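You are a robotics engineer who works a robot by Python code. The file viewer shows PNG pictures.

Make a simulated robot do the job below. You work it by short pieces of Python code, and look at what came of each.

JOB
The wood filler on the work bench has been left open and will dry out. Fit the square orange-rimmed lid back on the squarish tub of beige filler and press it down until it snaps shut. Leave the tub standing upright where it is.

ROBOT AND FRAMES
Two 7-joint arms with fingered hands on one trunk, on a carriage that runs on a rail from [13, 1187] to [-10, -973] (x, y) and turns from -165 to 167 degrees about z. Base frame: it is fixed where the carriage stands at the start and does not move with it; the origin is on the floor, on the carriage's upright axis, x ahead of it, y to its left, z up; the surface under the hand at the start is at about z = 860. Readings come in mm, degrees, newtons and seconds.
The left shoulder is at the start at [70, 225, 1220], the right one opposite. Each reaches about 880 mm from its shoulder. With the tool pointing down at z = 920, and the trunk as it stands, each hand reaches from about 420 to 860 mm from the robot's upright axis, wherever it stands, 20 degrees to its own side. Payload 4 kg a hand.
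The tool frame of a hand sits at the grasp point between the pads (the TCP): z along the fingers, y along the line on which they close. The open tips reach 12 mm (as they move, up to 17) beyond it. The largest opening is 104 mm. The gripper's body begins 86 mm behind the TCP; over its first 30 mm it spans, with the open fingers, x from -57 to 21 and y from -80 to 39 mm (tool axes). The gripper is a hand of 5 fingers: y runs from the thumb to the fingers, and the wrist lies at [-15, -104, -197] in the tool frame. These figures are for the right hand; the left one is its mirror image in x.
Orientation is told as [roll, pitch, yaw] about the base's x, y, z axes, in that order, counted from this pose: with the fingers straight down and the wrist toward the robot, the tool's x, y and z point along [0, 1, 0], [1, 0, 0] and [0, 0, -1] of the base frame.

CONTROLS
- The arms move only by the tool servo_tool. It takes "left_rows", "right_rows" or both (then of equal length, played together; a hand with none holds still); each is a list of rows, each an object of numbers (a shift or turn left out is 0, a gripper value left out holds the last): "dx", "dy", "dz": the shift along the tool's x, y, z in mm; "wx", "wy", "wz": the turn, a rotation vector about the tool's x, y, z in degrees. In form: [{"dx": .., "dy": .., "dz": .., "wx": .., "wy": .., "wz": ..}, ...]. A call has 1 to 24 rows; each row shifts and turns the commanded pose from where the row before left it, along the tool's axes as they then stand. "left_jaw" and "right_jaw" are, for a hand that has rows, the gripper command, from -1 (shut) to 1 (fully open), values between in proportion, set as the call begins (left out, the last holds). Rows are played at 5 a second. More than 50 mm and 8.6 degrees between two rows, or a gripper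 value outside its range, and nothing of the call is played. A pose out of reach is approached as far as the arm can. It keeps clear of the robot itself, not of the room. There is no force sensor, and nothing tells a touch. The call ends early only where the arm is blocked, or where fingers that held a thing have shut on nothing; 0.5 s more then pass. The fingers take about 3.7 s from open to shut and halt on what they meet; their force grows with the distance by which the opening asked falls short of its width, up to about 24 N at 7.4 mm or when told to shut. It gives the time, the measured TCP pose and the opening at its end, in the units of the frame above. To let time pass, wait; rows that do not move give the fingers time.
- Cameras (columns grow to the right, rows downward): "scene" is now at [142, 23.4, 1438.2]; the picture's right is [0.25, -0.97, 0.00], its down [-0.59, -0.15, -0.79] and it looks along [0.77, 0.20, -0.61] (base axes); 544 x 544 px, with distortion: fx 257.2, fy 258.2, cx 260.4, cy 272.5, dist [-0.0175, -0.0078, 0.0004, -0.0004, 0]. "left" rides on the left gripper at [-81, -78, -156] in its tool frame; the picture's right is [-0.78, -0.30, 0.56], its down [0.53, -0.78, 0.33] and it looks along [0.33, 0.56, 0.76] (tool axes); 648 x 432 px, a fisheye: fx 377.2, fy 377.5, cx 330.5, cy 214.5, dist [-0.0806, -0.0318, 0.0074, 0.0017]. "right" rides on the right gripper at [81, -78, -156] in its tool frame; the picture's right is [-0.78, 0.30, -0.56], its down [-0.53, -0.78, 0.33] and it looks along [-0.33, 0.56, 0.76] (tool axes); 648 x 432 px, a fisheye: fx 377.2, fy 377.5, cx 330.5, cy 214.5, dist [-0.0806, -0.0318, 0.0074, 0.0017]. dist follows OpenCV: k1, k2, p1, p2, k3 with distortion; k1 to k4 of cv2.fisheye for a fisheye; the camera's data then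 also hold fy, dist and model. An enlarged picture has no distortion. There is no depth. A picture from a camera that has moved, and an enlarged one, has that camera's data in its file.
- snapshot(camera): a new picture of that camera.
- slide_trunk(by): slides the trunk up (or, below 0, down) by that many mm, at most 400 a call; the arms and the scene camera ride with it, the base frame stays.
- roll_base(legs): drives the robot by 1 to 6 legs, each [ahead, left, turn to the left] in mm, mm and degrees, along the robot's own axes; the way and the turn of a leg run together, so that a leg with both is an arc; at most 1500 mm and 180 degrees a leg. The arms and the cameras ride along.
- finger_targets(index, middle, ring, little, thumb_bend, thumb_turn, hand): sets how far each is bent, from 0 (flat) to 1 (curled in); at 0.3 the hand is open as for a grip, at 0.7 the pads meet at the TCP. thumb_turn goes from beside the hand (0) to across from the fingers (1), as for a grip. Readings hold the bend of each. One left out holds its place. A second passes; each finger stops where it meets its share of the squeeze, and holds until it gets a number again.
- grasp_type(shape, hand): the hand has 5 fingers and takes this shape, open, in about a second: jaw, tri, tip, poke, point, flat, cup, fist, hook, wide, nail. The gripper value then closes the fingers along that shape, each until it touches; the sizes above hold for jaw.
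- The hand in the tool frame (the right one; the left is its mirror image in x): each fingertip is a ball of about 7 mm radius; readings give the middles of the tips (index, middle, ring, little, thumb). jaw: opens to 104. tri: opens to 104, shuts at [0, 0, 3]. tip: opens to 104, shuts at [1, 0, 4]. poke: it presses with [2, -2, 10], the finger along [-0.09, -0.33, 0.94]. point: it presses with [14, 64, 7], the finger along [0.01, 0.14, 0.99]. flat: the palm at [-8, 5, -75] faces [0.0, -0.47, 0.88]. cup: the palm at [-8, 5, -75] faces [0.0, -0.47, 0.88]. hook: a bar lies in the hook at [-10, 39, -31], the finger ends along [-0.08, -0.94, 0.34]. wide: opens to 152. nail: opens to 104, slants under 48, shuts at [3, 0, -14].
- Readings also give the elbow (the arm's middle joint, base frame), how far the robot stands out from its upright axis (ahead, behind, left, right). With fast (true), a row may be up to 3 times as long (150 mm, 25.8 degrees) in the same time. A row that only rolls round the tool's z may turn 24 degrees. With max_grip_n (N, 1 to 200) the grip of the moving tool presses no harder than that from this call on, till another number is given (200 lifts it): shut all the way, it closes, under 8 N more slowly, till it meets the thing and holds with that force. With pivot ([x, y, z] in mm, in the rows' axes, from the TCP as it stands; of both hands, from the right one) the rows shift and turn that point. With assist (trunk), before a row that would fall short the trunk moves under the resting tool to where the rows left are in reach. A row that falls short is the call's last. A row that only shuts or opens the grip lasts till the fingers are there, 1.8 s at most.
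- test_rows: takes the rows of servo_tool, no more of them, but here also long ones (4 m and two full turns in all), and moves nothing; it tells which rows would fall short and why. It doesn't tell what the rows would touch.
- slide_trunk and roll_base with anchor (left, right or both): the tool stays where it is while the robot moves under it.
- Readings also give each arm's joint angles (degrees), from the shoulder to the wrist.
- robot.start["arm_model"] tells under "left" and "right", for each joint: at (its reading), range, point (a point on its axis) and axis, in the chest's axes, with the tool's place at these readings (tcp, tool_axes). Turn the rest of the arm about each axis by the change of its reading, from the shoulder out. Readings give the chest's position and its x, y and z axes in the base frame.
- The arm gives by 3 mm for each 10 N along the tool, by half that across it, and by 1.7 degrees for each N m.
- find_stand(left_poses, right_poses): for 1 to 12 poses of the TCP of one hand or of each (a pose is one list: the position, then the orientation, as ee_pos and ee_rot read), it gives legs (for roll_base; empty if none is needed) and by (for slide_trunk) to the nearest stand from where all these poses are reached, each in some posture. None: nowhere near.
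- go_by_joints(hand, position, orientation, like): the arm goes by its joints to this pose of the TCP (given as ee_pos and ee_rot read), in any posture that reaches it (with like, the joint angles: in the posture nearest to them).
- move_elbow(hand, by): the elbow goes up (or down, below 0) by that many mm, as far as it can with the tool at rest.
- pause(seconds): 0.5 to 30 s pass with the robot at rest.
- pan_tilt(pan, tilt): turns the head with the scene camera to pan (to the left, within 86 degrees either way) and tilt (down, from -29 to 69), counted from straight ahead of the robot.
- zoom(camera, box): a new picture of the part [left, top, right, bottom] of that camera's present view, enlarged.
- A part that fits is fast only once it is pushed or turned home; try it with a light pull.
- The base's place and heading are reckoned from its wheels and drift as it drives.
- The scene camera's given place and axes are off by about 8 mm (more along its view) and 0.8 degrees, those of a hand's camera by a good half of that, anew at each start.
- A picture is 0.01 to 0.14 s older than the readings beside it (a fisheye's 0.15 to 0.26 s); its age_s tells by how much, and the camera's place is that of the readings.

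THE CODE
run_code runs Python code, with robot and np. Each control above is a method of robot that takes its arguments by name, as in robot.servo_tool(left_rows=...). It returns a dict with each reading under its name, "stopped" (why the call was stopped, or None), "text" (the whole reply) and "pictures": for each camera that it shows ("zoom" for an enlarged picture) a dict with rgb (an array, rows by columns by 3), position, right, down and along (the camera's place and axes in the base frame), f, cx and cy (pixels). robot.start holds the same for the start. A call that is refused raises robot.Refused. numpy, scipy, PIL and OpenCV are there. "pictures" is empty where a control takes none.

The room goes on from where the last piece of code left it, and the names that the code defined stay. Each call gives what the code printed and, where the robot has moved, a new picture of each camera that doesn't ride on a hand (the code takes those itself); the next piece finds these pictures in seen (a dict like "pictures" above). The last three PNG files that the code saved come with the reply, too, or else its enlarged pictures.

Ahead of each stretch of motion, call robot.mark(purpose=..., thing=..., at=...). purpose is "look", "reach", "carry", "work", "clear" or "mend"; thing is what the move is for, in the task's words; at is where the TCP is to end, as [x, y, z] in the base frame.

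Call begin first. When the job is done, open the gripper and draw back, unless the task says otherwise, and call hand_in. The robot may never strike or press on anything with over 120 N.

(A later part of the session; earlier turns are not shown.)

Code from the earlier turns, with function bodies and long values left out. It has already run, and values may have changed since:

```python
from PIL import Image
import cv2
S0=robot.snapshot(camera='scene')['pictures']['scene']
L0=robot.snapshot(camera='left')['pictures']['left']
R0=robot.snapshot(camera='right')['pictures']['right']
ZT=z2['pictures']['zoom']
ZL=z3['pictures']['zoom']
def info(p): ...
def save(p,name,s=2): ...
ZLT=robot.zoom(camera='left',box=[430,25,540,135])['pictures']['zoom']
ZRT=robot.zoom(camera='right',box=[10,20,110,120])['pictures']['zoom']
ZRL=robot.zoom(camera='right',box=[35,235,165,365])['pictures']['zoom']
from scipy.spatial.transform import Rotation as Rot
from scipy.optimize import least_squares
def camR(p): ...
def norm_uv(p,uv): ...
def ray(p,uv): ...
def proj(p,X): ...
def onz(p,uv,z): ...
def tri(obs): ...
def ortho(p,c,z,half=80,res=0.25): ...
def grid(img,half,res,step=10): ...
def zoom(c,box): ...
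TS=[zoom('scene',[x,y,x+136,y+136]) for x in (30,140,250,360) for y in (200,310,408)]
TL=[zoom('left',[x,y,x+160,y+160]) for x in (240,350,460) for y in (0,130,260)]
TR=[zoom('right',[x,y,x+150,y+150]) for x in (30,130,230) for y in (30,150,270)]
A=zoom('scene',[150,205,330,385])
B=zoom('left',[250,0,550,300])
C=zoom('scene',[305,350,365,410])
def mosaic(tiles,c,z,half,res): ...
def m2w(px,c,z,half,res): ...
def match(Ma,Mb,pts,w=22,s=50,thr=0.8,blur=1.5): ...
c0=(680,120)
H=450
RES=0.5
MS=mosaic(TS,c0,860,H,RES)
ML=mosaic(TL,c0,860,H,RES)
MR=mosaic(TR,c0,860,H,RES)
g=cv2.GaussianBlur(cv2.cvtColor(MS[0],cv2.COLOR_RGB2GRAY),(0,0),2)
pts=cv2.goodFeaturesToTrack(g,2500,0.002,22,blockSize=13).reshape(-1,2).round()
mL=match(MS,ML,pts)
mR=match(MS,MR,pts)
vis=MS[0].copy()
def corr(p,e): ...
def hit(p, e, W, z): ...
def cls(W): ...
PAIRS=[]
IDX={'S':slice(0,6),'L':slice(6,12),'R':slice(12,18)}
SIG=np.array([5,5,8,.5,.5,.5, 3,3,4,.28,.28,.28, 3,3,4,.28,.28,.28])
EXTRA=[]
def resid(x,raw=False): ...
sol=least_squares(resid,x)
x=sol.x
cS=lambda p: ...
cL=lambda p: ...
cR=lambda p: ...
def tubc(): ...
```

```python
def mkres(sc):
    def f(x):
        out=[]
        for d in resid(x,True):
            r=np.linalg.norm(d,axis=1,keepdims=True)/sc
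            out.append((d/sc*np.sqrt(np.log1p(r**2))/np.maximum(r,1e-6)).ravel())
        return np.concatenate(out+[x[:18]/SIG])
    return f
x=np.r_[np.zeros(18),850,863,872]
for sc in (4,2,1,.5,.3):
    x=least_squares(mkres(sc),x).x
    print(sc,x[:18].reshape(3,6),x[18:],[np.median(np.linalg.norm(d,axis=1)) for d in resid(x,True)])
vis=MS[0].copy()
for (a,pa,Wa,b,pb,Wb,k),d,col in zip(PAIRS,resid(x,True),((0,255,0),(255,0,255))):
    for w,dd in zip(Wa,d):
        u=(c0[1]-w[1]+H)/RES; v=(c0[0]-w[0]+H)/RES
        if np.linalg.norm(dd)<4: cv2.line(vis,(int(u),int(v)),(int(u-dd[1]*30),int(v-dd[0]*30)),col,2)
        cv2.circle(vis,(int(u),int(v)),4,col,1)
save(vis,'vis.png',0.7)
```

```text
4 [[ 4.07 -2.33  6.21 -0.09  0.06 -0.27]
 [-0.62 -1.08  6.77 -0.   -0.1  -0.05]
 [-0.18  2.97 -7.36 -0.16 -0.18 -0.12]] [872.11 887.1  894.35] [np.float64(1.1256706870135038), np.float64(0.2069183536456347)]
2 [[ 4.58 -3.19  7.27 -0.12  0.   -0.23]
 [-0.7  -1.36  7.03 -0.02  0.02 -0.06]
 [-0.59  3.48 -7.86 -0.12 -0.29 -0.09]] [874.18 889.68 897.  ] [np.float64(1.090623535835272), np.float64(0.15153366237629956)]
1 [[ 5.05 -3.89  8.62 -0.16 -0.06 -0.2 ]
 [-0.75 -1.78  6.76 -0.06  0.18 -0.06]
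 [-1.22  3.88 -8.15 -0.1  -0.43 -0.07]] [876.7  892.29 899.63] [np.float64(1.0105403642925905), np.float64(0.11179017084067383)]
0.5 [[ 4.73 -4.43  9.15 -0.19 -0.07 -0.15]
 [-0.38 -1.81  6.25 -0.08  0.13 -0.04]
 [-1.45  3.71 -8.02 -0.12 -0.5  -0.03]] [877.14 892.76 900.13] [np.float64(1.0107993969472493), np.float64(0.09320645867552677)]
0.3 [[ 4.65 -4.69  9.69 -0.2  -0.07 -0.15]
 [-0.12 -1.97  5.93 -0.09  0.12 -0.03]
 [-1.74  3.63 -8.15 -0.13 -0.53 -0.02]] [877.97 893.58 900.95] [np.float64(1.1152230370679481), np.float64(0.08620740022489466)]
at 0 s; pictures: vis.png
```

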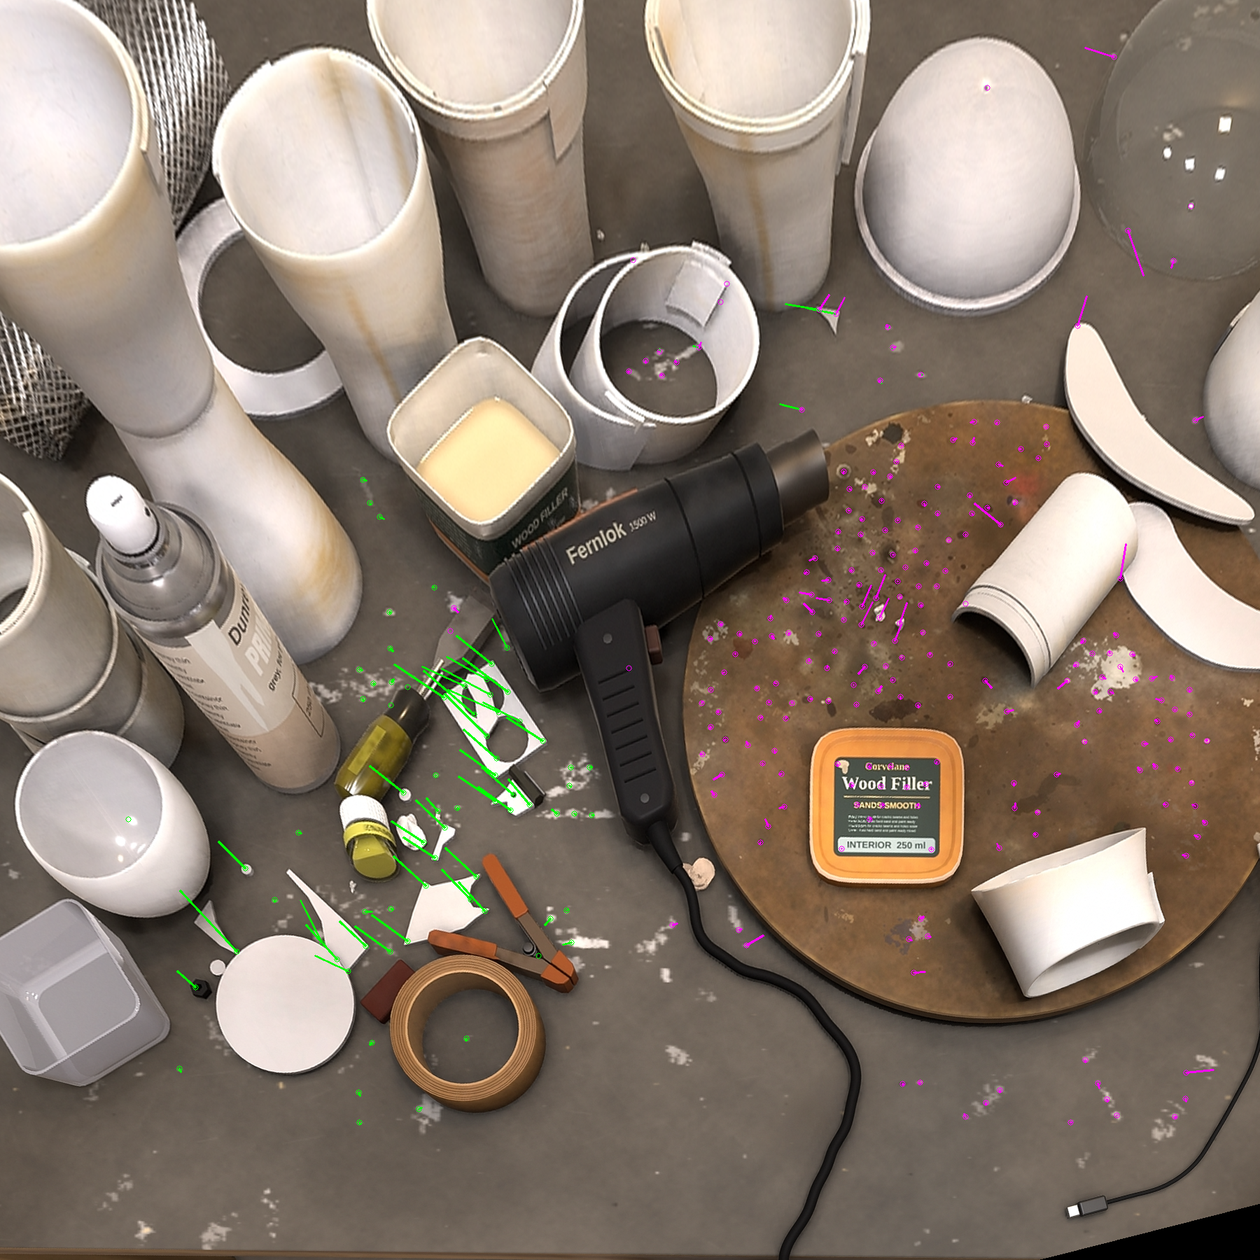

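```python
NP=[]
for (a,pa,Wa,b,pb,Wb,k),d in zip(PAIRS,resid(x,True)):
    ok=np.linalg.norm(d,axis=1)<0.35; NP.append((a,pa,Wa[ok],b,pb,Wb[ok],k[ok])); print(ok.sum(),np.bincount(k[ok]))
PAIRS=NP
def res2(x):
    out=[]
    for a,pa,Wa,b,pb,Wb,k in PAIRS:
        z=x[18:21][k]; Xa=hit(pa,x[IDX[a]],Wa,z); Xb=hit(pb,x[IDX[b]],Wb,z)
        s=(pa['position'][2]-np.array([850,863,872])[k])/(corr(pa,x[IDX[a]])['position'][2]-z)
        out.append(((Xa-Xb)[:,:2]*s[:,None]/0.25).ravel())
    for f in EXTRA: out.append(f(x))
    return np.concatenate(out+[x[:18]/SIG])
sol=least_squares(res2,np.r_[np.zeros(18),850,863,872]); x=sol.x
print(x[:18].reshape(3,6),x[18:]); print(np.sqrt(np.diag(np.linalg.inv(sol.jac.T@sol.jac))))
print([np.median(np.linalg.norm(d,axis=1)) for d in resid(x,True)])
tubc()
F1=zoom('scene',[395,195,485,285]); F2=zoom('scene',[90,205,180,295]); F3=zoom('right',[250,150,510,410])
R00=np.array([[0,1,0],[1,0,0],[0,0,-1.]]).T
def toolR(rpy): return Rot.from_euler('xyz',rpy,degrees=True).as_matrix()@R00
def tipsW(r,h): return np.array(r[h+'_ee_pos'])+np.array(r[h+'_fingertips'])@toolR(r[h+'_ee_rot']).T
def drawtips(p,T,s=2):
    im=cv2.resize(p['rgb'],None,fx=s,fy=s,interpolation=cv2.INTER_CUBIC)
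    for t in T:
        d=t-p['position']; d/=np.linalg.norm(d); u=np.cross(d,[0,0,1.]);u/=np.linalg.norm(u);v=np.cross(d,u)
        a=np.linspace(0,2*np.pi,40); uv=(proj(p,t+7*(np.outer(np.cos(a),u)+np.outer(np.sin(a),v)))+.5)*s-.5
        cv2.polylines(im,[uv.round().astype(np.int32)],True,(0,255,0),1)
    return im
st=robot.start
save(drawtips(cS(F1),tipsW(st,'right')),'a.png',.8);save(drawtips(cS(F2),tipsW(st,'left')),'b.png',.8);save(drawtips(cR(F3),tipsW(st,'right')),'c.png',.8)
```

```text
38 [38]
187 [ 27 145  15]
[[ 4.58 -3.8   7.04 -0.2  -0.07 -0.14]
 [-1.35 -0.83  7.33 -0.09  0.11 -0.03]
 [-0.06  4.01 -6.99 -0.13 -0.54 -0.01]] [873.38 889.17 896.6 ]
[2.2  2.2  3.68 0.02 0.14 0.11 2.39 2.35 2.92 0.1  0.08 0.13 2.63 2.14
 2.73 0.1  0.07 0.13 5.14 5.   4.94]
[np.float64(0.08329388917294486), np.float64(0.07065917042176904)]
(array([742.87, 256.78, 927.68]), [1.6, 2.0, 1.4])
(array([688.16, 199.46, 925.44]), [1.9, 1.1, 1.3])
(array([746.19, 141.  , 925.98]), [2.4, 0.2, 2.4])
(array([801.26, 198.66, 928.84]), [1.5, 1.1, 1.4])
at 0 s; pictures: a.png, b.png, c.png
```

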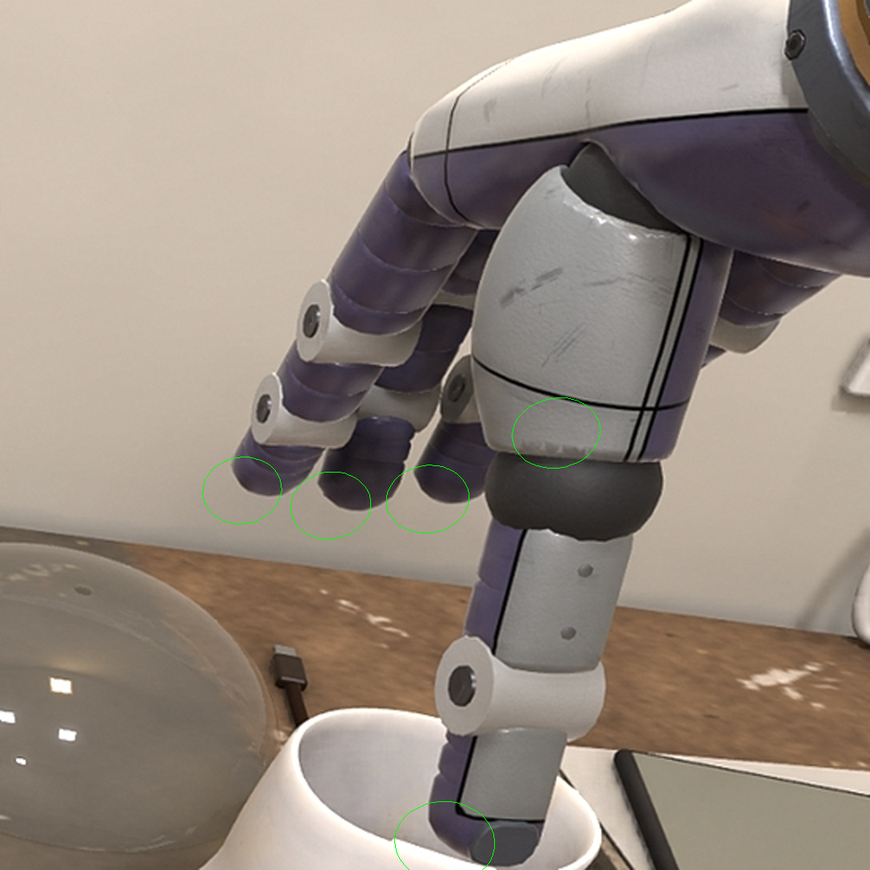

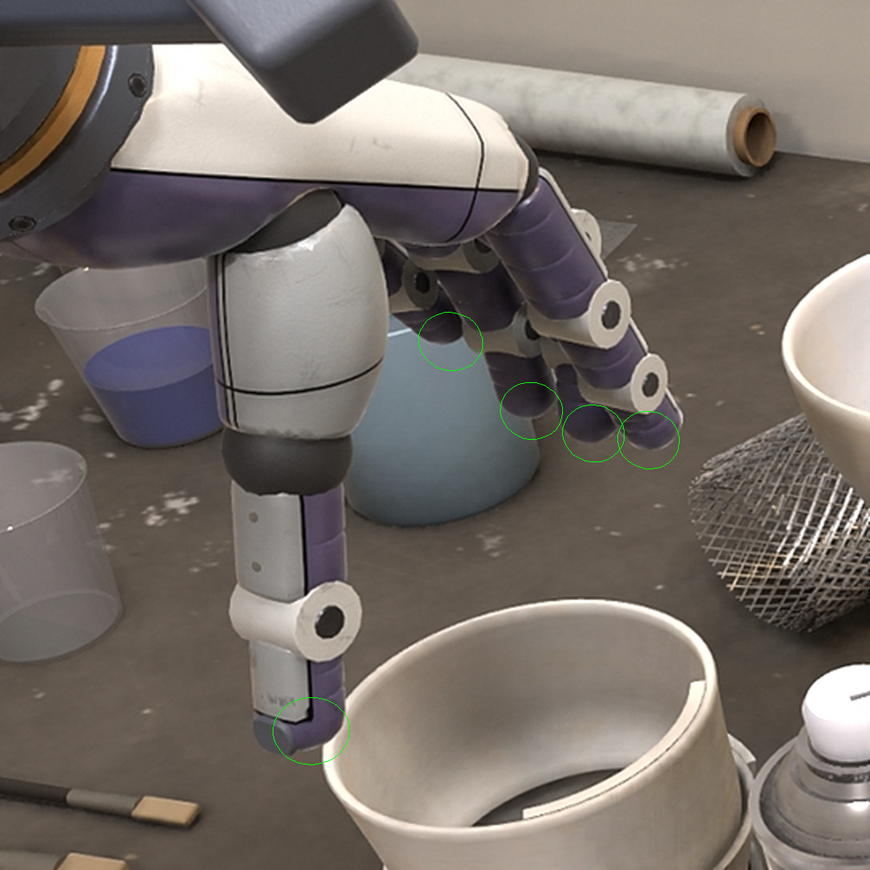

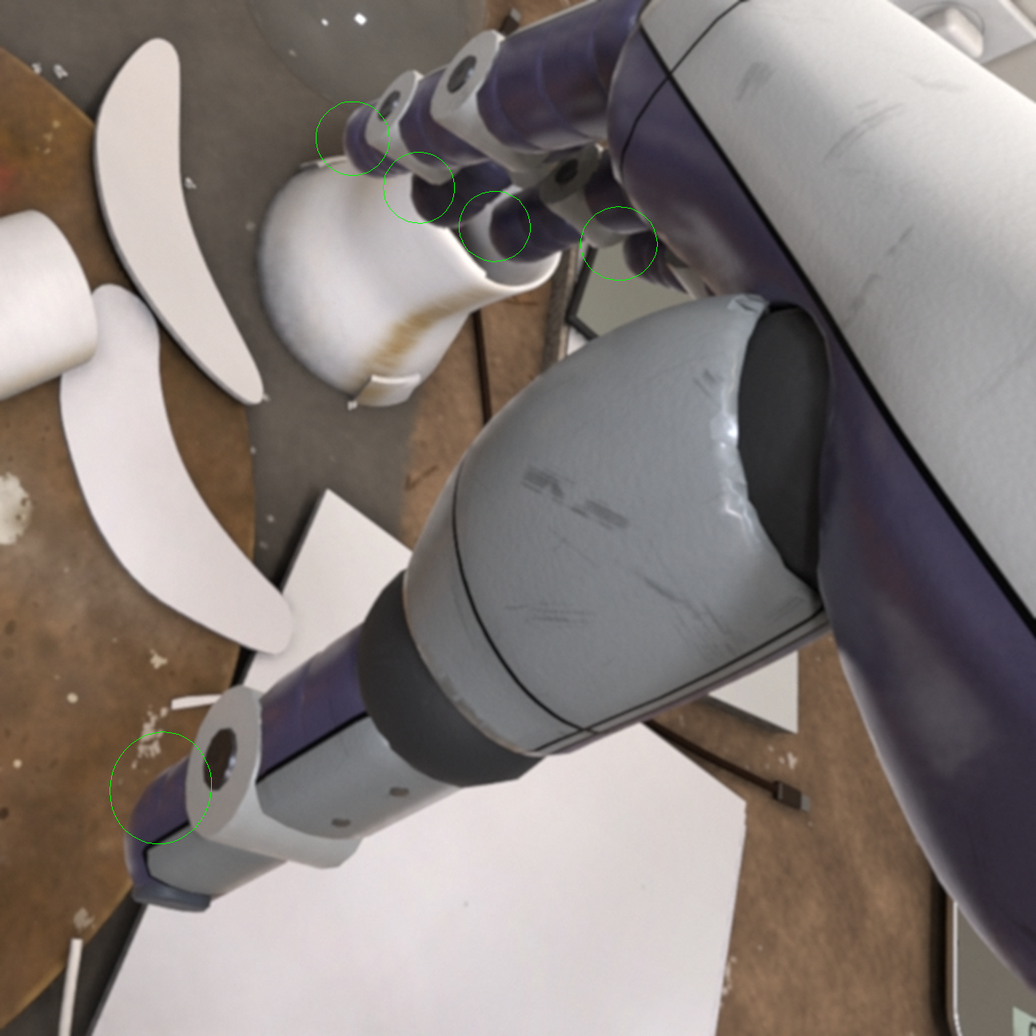

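```python
F4=zoom('left',[170,150,450,430])
Image.fromarray(np.hstack([drawtips(F1,tipsW(st,'right'),1.5),drawtips(F2,tipsW(st,'left'),1.5)])).save('a.png')
save(drawtips(F3,tipsW(st,'right'),1.5),'b.png',1);save(drawtips(F4,tipsW(st,'left'),1.5),'c.png',1)
for h,p in (('left',L0),('right',R0)):
    Rt=toolR(st[h+'_ee_rot']); print((p['position']-st[h+'_ee_pos'])@Rt, Rt.T@camR(p))
```

```text
[ -82.64  -76.24 -155.26] [[-0.77  0.54  0.34]
 [-0.3  -0.78  0.56]
 [ 0.56  0.33  0.76]]
[  80.23  -76.89 -156.13] [[-0.78 -0.53 -0.34]
 [ 0.29 -0.78  0.55]
 [-0.56  0.33  0.76]]
at 0 s; pictures: a.png, b.png, c.png
```

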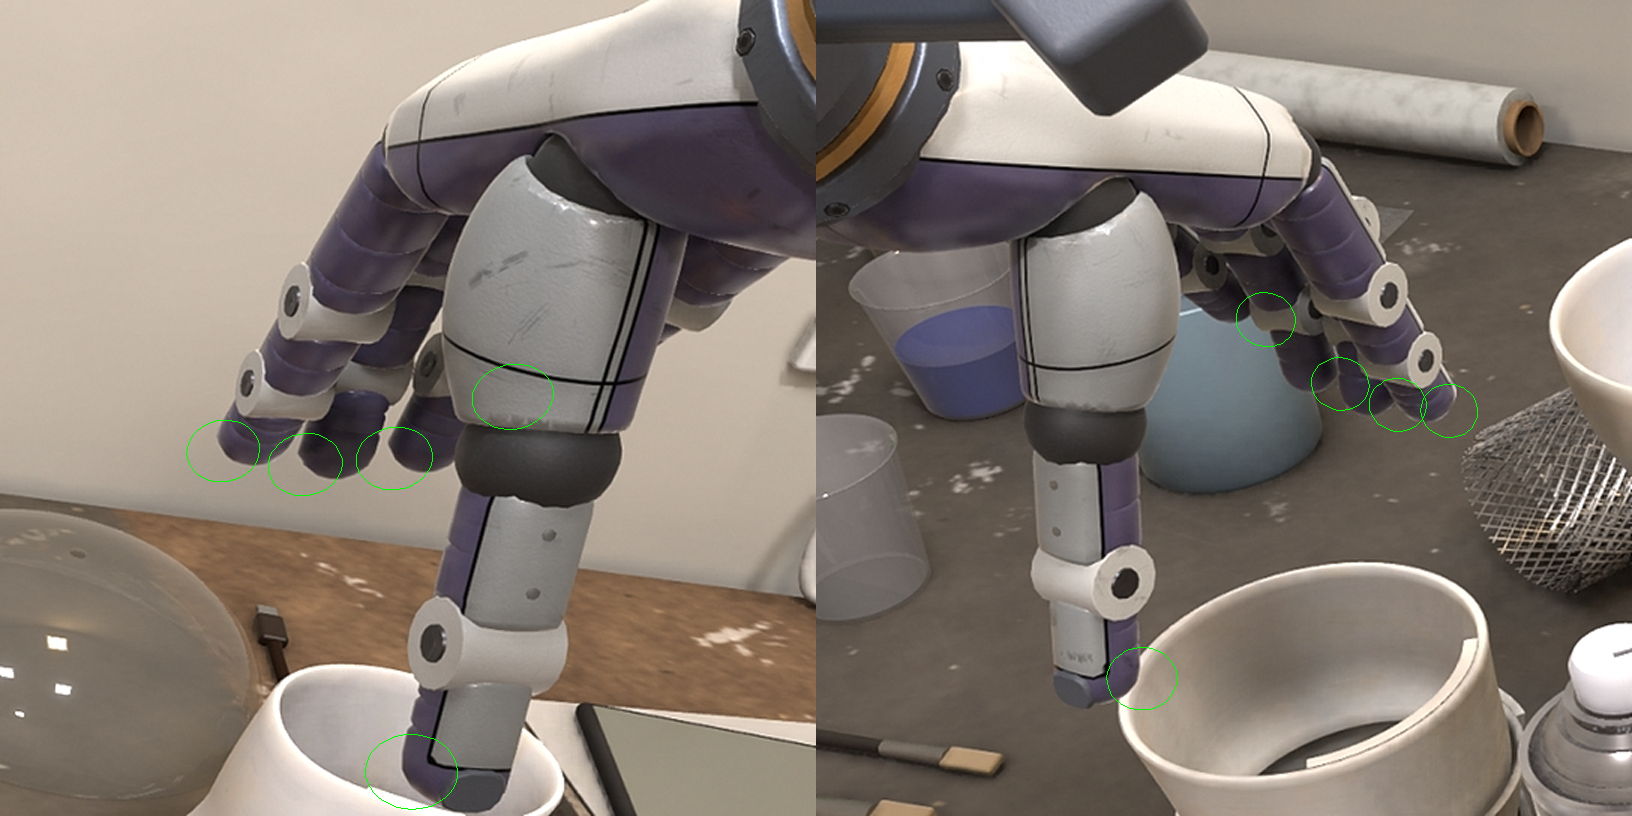

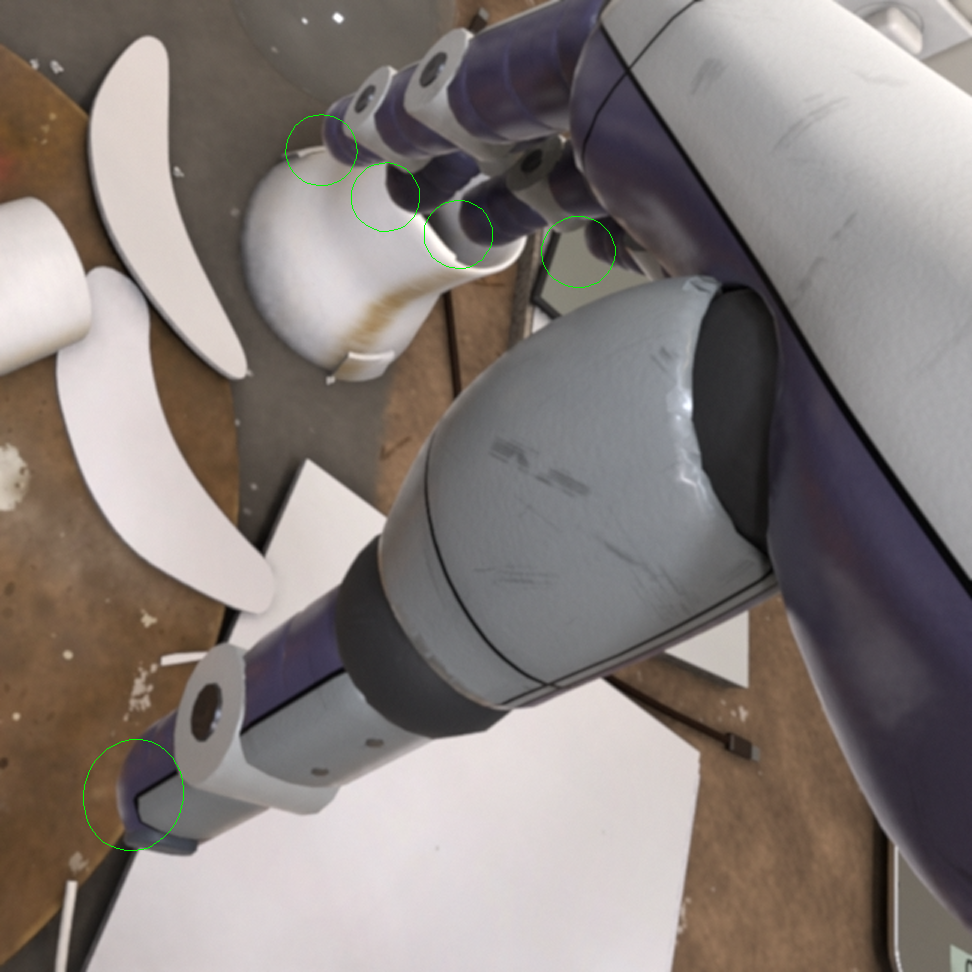

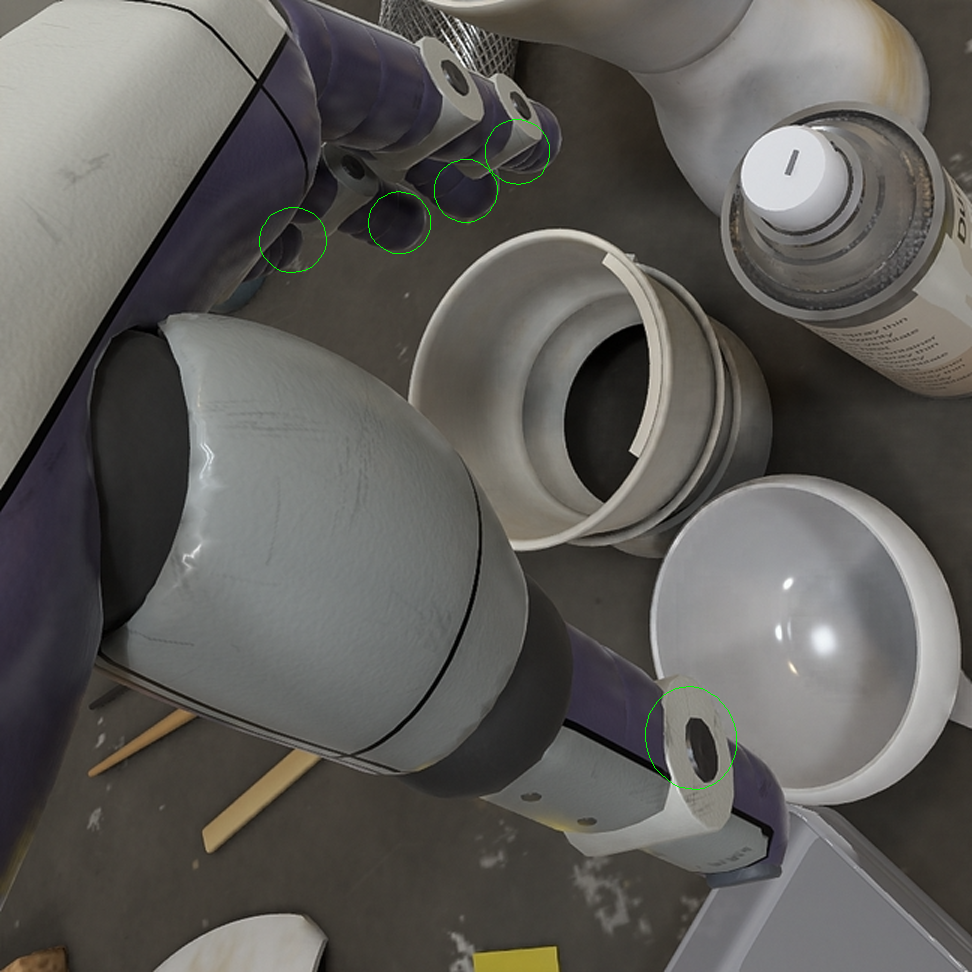

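```python
def P(u,v,s): return ((u+.5)/s-.5,(v+.5)/s-.5)
# features on the hand: (scene right F1 @1.6, scene left F2 @1.6, right cam F3 @1.6, left cam F4 @1.5)
HF={'pip':[P(311,320,1.6),P(609,312,1.6),P(461,74,1.6),P(454,76,1.5)],
    'dip':[P(263,408,1.6),P(650,384,1.6),P(389,106,1.6),P(519,104,1.5)],
    'tip':[P(462,684,1.6),P(331,622,1.6),P(220,759,1.6),P(701,749,1.5)],
    's1':[P(585,571,1.6),P(254,517,1.6),P(399,792,1.6),P(531,797,1.5)],
    's2':[P(568,633,1.6),P(255,565,1.6),P(341,823,1.6),P(587,821,1.5)]}
TRr=toolR(st['right_ee_rot']);TRl=toolR(st['left_ee_rot']);Pr=np.array(st['right_ee_pos']);Pl=np.array(st['left_ee_pos'])
for k,v in HF.items():
    a,e1=tri([(F1,v[0]),(F3,v[2])]); b,e2=tri([(F2,v[1]),(F4,v[3])])
    print(k,(a-Pr)@TRr,e1,(b-Pl)@TRl,e2)
    a,e1=tri([(cS(F1),v[0]),(cR(F3),v[2])]); b,e2=tri([(cS(F2),v[1]),(cL(F4),v[3])])
    print('   ',(a-Pr)@TRr,e1,(b-Pl)@TRl,e2)
TC={'S':m2w([(245,46),(485,283),(252,520),(13,285)],(750,197),922,70,.25),
    'L':m2w([(291,41),(531,278),(295,519),(56,280)],(750,197),922,70,.25),
    'R':m2w([(278,17),(508,252),(283,486),(47,255)],(750,197),922,70,.25)}
def rres(q,uv,X):
    d=ray(q,uv)[0]; v=X-q['position']; return np.cross(v/np.linalg.norm(v),d)
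# params: 0:18 cams, 18:21 planes, 21:36 hand feats, 36:41 tub (cx,cy,z,r,ang), 41:50 intrinsics
def ci(p,e):  # intrinsics error: focal scale
    q=dict(p); q['f']=p['f']*(1+e); 
    if 'fy' in p: q['fy']=p['fy']*(1+e)
    return q
def hit2(p,e,fe,W,z):
    d=(W-p['position'])@camR(p); d=d*[1,1,1+fe]; q=corr(p,e); d=d@camR(q).T
    return q['position']+d*((z-q['position'][2])/d[:,2])[:,None]
FI={'S':41,'L':42,'R':43}
def CC(p,n,x): return ci(corr(p,x[IDX[n]]),x[FI[n]])
def res3(x,fs=0.004):
    out=[]
    for a,pa,Wa,b,pb,Wb,k in PAIRS:
        z=x[18:21][k]; Xa=hit2(pa,x[IDX[a]],x[FI[a]],Wa,z); Xb=hit2(pb,x[IDX[b]],x[FI[b]],Wb,z)
        s=(pa['position'][2]-np.array([850,863,872])[k])/(corr(pa,x[IDX[a]])['position'][2]-z)
        out.append(((Xa-Xb)[:,:2]*s[:,None]/0.3).ravel())
    for i,(k,v) in enumerate(HF.items()):
        t=x[21+3*i:24+3*i]; Xr=Pr+TRr@t; Xl=Pl+TRl@(t*[-1,1,1])
        out+= [rres(CC(F1,'S',x),v[0],Xr)*550/.7,rres(CC(F2,'S',x),v[1],Xl)*600/.7,rres(CC(F3,'R',x),v[2],Xr)*190/.7,rres(CC(F4,'L',x),v[3],Xl)*190/.7]
    for j in range(4):
        an=np.radians(x[40]-90*j); X=np.array([x[36]+x[39]*np.cos(an),x[37]+x[39]*np.sin(an),x[38]])
        for n,p in (('S',ZT),('L',ZLT),('R',ZRT)):
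            out.append(rres(CC(p,n,x),proj(p,TC[n][j]),X)*650/.5)
    return np.concatenate(out+[x[:18]/(SIG*1.3),x[41:44]/fs])
x0=np.r_[np.zeros(18),860,875,882,np.tile([10,0,-20],5),750,197,922,59,1,0,0,0]
for fs in (1e-5,0.01):
    sol=least_squares(res3,x0,args=(fs,),x_scale='jac'); y=sol.x; sd=np.sqrt(np.diag(np.linalg.inv(sol.jac.T@sol.jac)))
    print('cost',sol.cost); print(y[:18].reshape(3,6),y[18:21],sd[18:21],'tub',y[36:41],sd[36:41],y[41:]*100); print(y[21:36].reshape(5,3))
    if fs<1e-3: X1=y.copy()
```

```text
pip [ 10.4   51.02 -38.39] [1.3, 1.3] [-28.59  23.13 -57.27] [2.4, 2.4]
    [ 16.    37.84 -46.14] [0.0, 0.0] [-23.76  35.44 -48.23] [0.0, 0.0]
dip [  8.21  60.07 -13.68] [1.1, 1.1] [-24.6   34.73 -31.5 ] [2.6, 2.6]
    [ 13.88  46.57 -22.32] [0.1, 0.1] [-20.8   45.6  -23.15] [0.1, 0.1]
tip [  3.87 -49.64 -20.34] [1.2, 1.2] [-16.34 -65.06 -31.86] [2.2, 2.2]
    [  9.64 -58.45 -29.45] [0.0, 0.0] [-16.98 -59.31 -29.78] [0.1, 0.1]
s1 [ -4.81 -49.62 -44.78] [1.2, 1.2] [ -7.29 -64.77 -54.96] [2.0, 2.0]
    [  1.58 -58.47 -53.11] [0.1, 0.1] [ -9.22 -59.56 -53.87] [0.1, 0.1]
s2 [ -5.44 -53.03 -34.78] [1.2, 1.2] [ -7.05 -68.29 -45.97] [2.2, 2.2]
    [  0.89 -61.7  -43.48] [0.1, 0.1] [ -8.55 -62.82 -44.58] [0.2, 0.2]
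cost 30.913385108298627
[[ 0.44 -3.71  6.05 -0.2   0.03 -0.07]
 [-5.21  1.49  9.94 -0.03  0.16  0.06]
 [-1.88  2.7  -7.55 -0.2  -0.49  0.08]] [870.18 886.09 893.56] [4.63 4.55 4.51] tub [747.78 203.28 924.61  58.19   0.34] [3.9  0.69 4.34 0.45 0.17] [-0. -0. -0.]
[[ 17.92  37.96 -45.94]
 [ 15.45  47.44 -21.4 ]
 [ 11.44 -58.31 -28.41]
 [  3.43 -58.44 -52.4 ]
 [  2.75 -61.69 -42.83]]
cost 30.742808921790676
[[ 0.64 -3.71  6.54 -0.19  0.01 -0.08]
 [-5.13  1.38  9.89 -0.03  0.14  0.03]
 [-1.96  2.73 -7.76 -0.16 -0.48  0.07]] [870.41 886.31 893.79] [4.77 4.68 4.64] tub [747.82 203.31 924.85  58.19   0.37] [4.13 0.73 4.46 0.48 0.17] [-0.06 -0.04  0.05]
[[ 18.07  37.88 -46.11]
 [ 15.61  47.36 -21.6 ]
 [ 11.62 -58.33 -28.58]
 [  3.63 -58.47 -52.55]
 [  2.95 -61.72 -42.99]]
at 0 s; pictures: none, as the robot has not moved
```

```python
Tr=tipsW(st,'right');Tl=tipsW(st,'left')
TIPS=[(F1,'S',P(268,463,1.6),Tr[0],600),(F1,'S',P(360,477,1.6),Tr[1],600),(F1,'S',P(455,470,1.6),Tr[2],600),(F1,'S',P(480,820,1.6),Tr[4],500),
      (F2,'S',P(652,422,1.6),Tl[0],650),(F2,'S',P(595,415,1.6),Tl[1],650),(F2,'S',P(530,390,1.6),Tl[2],650),(F2,'S',P(305,718,1.6),Tl[4],600),
      (F3,'R',P(381,139,1.6),Tr[0],220),(F3,'R',P(447,192,1.6),Tr[1],220),(F3,'R',P(525,226,1.6),Tr[2],220),(F3,'R',P(182,843,1.6),Tr[4],180),
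      (F4,'L',P(531,133,1.5),Tl[0],220),(F4,'L',P(468,190,1.5),Tl[1],220),(F4,'L',P(396,221,1.5),Tl[2],220),(F4,'L',P(738,815,1.5),Tl[4],180)]
def res4(x):
    return np.concatenate([res3(x,1e-4)]+[rres(CC(p,n,x),uv,X)*d/1.2 for p,n,uv,X,d in TIPS])
sol=least_squares(res4,X1,x_scale='jac'); y=sol.x; sd=np.sqrt(np.diag(np.linalg.inv(sol.jac.T@sol.jac)))
print('cost',sol.cost); print(y[:18].reshape(3,6),y[18:21],sd[18:21],'tub',y[36:41],sd[36:41]); print(y[21:36].reshape(5,3))
print(np.linalg.norm(sol.fun[-48:].reshape(-1,3),axis=1)*1.2)
x=y.copy()
a=[grid(ortho(p,(535,-55),x[20],70,0.25),70,.25) for p in (cS(ZL),cR(ZRL))]
Image.fromarray(np.hstack(a)).save('lid_o.png')
rows=[]
for z in (970,990,1010):
    rows.append(np.hstack([grid(mosaic([f(p) for p in T],(790,240),z,150,0.6)[0],150,.6,50) for f,T in ((cS,[A]),(cL,[B]),(cR,[ZRT]))]))
Image.fromarray(np.vstack(rows)).save('cup.png')
```

```text
cost 43.16703135197743
[[ 1.04  0.45 12.67 -0.21  0.08 -0.02]
 [-3.35  1.25 19.89  0.01  0.18  0.12]
 [-3.94  2.12  1.83 -0.24 -0.49  0.13]] [858.89 874.89 882.43] [1.35 1.31 1.3 ] tub [754.85 203.97 913.7   58.59   0.27] [1.2  0.33 1.26 0.2  0.15]
[[ 16.11  43.69 -36.99]
 [ 13.61  53.27 -12.25]
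 [  9.52 -53.09 -19.28]
 [  1.47 -53.21 -43.43]
 [  0.78 -56.49 -33.8 ]]
[0.27 0.71 0.43 0.93 1.3  1.02 0.81 0.95 1.35 0.83 1.48 1.45 2.05 1.32
 0.42 1.71]
at 0 s; pictures: lid_o.png, cup.png
```

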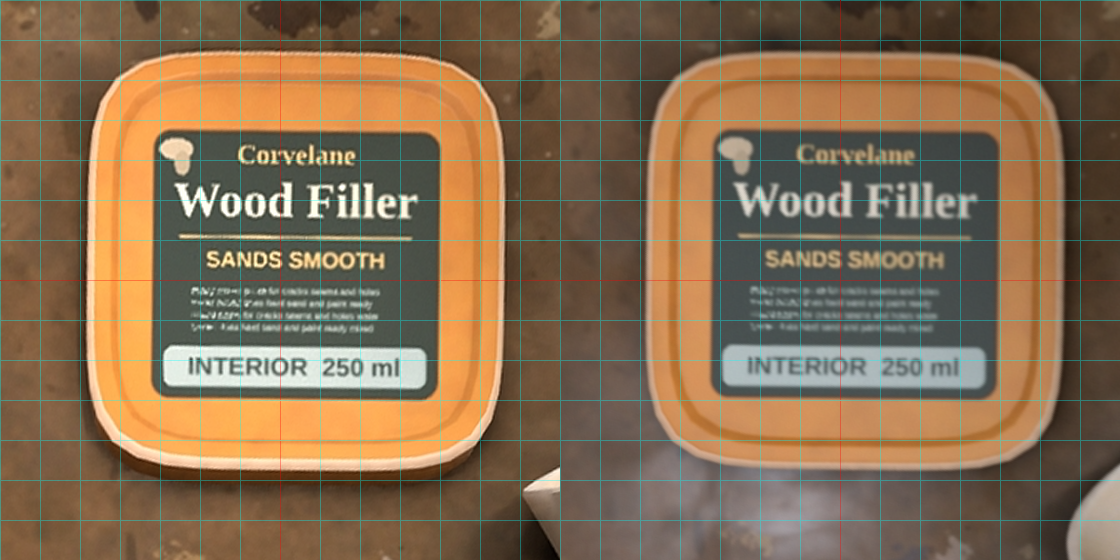

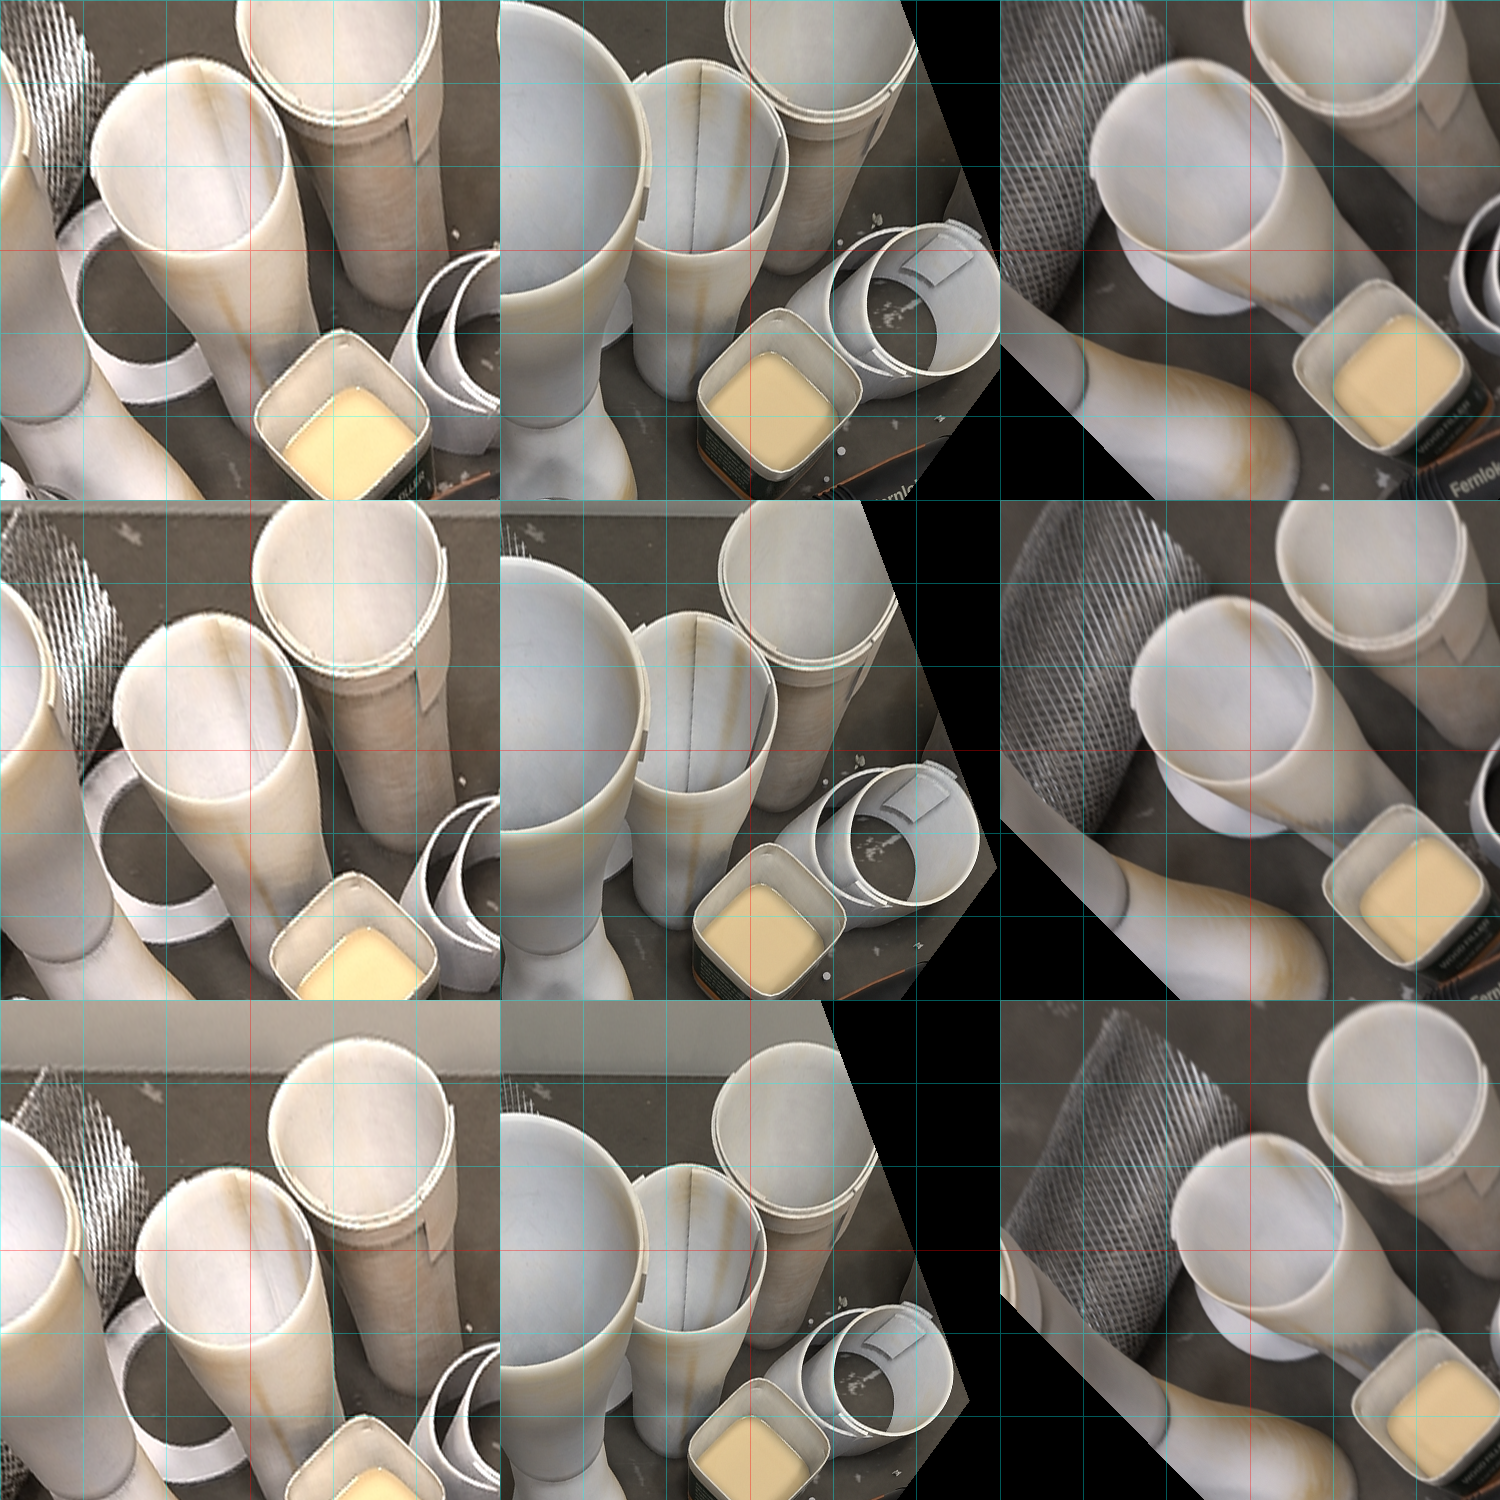

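```python
def fitcirc(obs,c,label):
    def f(q):
        return np.concatenate([np.linalg.norm(onz(p,uv,q[2])[:,:2]-q[:2],axis=1)-q[3] for p,uv in obs])
    s=least_squares(f,c); print(label,s.x,'rms',np.sqrt(np.mean(s.fun**2))); return s.x
a_=lambda l:[P(u,v,2) for u,v in l]; b_=lambda l:[P(u,v,1036/648) for u,v in l]
vase=fitcirc([(cS(A),a_([(128,217),(280,136),(397,190),(250,266),(160,165),(150,252)])),(cL(B),b_([(65,520),(130,385),(280,296),(358,380),(270,555),(140,612)]))],[720,355,1050,60],'vase')
cup=fitcirc([(cS(A),a_([(432,268),(545,202),(642,255),(530,318),(460,303),(600,300)])),(cL(B),b_([(380,398),(470,335),(526,240),(460,180),(350,228)]))],[846,275,969,60],'cup')
ring1=fitcirc([(cS(A),a_([(728,420),(750,378),(800,358),(745,455),(790,478)])),(cL(B),b_([(640,205),(660,155),(705,107),(665,250),(710,258),(770,246)]))],[846,125,900,60],'ring outer')
ring2=fitcirc([(cS(A),a_([(772,420),(800,378),(870,359),(969,430),(880,489),(810,470)])),(cL(B),b_([(688,155),(740,70),(900,5),(985,55),(900,165),(770,213)]))],[846,105,900,60],'ring inner')
print('ring foot',onz(cS(A),a_([(695,420),(730,498),(780,510)]),859),onz(cL(B),b_([(605,285),(825,275)]),859))
print('can top',tri([(cS(A),P(180,436,2)),(cL(B),P(437,748,1036/648))]))
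print('gun F',tri([(cS(A),P(691,574,2)),(cL(B),P(985,358,1036/648))]))
print('cuff',onz(cS(S0),[(360,389),(412,384),(424,415),(380,429)],920))
rows=[]
for z in (895,910):
    rows.append(np.hstack([grid(mosaic([f(p) for p in T],(790,160),z,100,0.4)[0],100,.4,20) for f,T in ((cS,[A,ZT]),(cL,[B,ZLT]),(cR,TR+[ZRT]))]))
Image.fromarray(np.vstack(rows)).save('cup.png')
G1=zoom('scene',[0,135,180,315]);G2=zoom('scene',[364,105,544,285]);save(G1,'a.png',1.6);save(G2,'b.png',1.6)
```

```text
vase [ 717.41  364.82 1065.04   60.84] rms 1.4294251034074812
cup [840.54 275.08 971.73  59.02] rms 1.2299718720781778
ring outer [839.41 104.75 892.66  57.48] rms 1.4612879001156305
ring inner [842.55  81.18 892.59  56.35] rms 1.804774382369446
ring foot [[859.55 187.12 859.  ]
 [795.5  151.59 859.  ]
 [792.47 122.45 859.  ]] [[876.67 179.39 859.  ]
 [791.5  116.38 859.  ]]
can top (array([ 596.4 ,  350.89, 1019.05]), [0.0, 0.0])
gun F (array([662.37, 142.48, 926.86]), [0.4, 0.4])
cuff [[ 463.2  -108.19  920.  ]
 [ 500.39 -215.48  920.  ]
 [ 438.29 -225.94  920.  ]
 [ 392.66 -140.76  920.  ]]
at 0 s; pictures: cup.png, a.png, b.png
```

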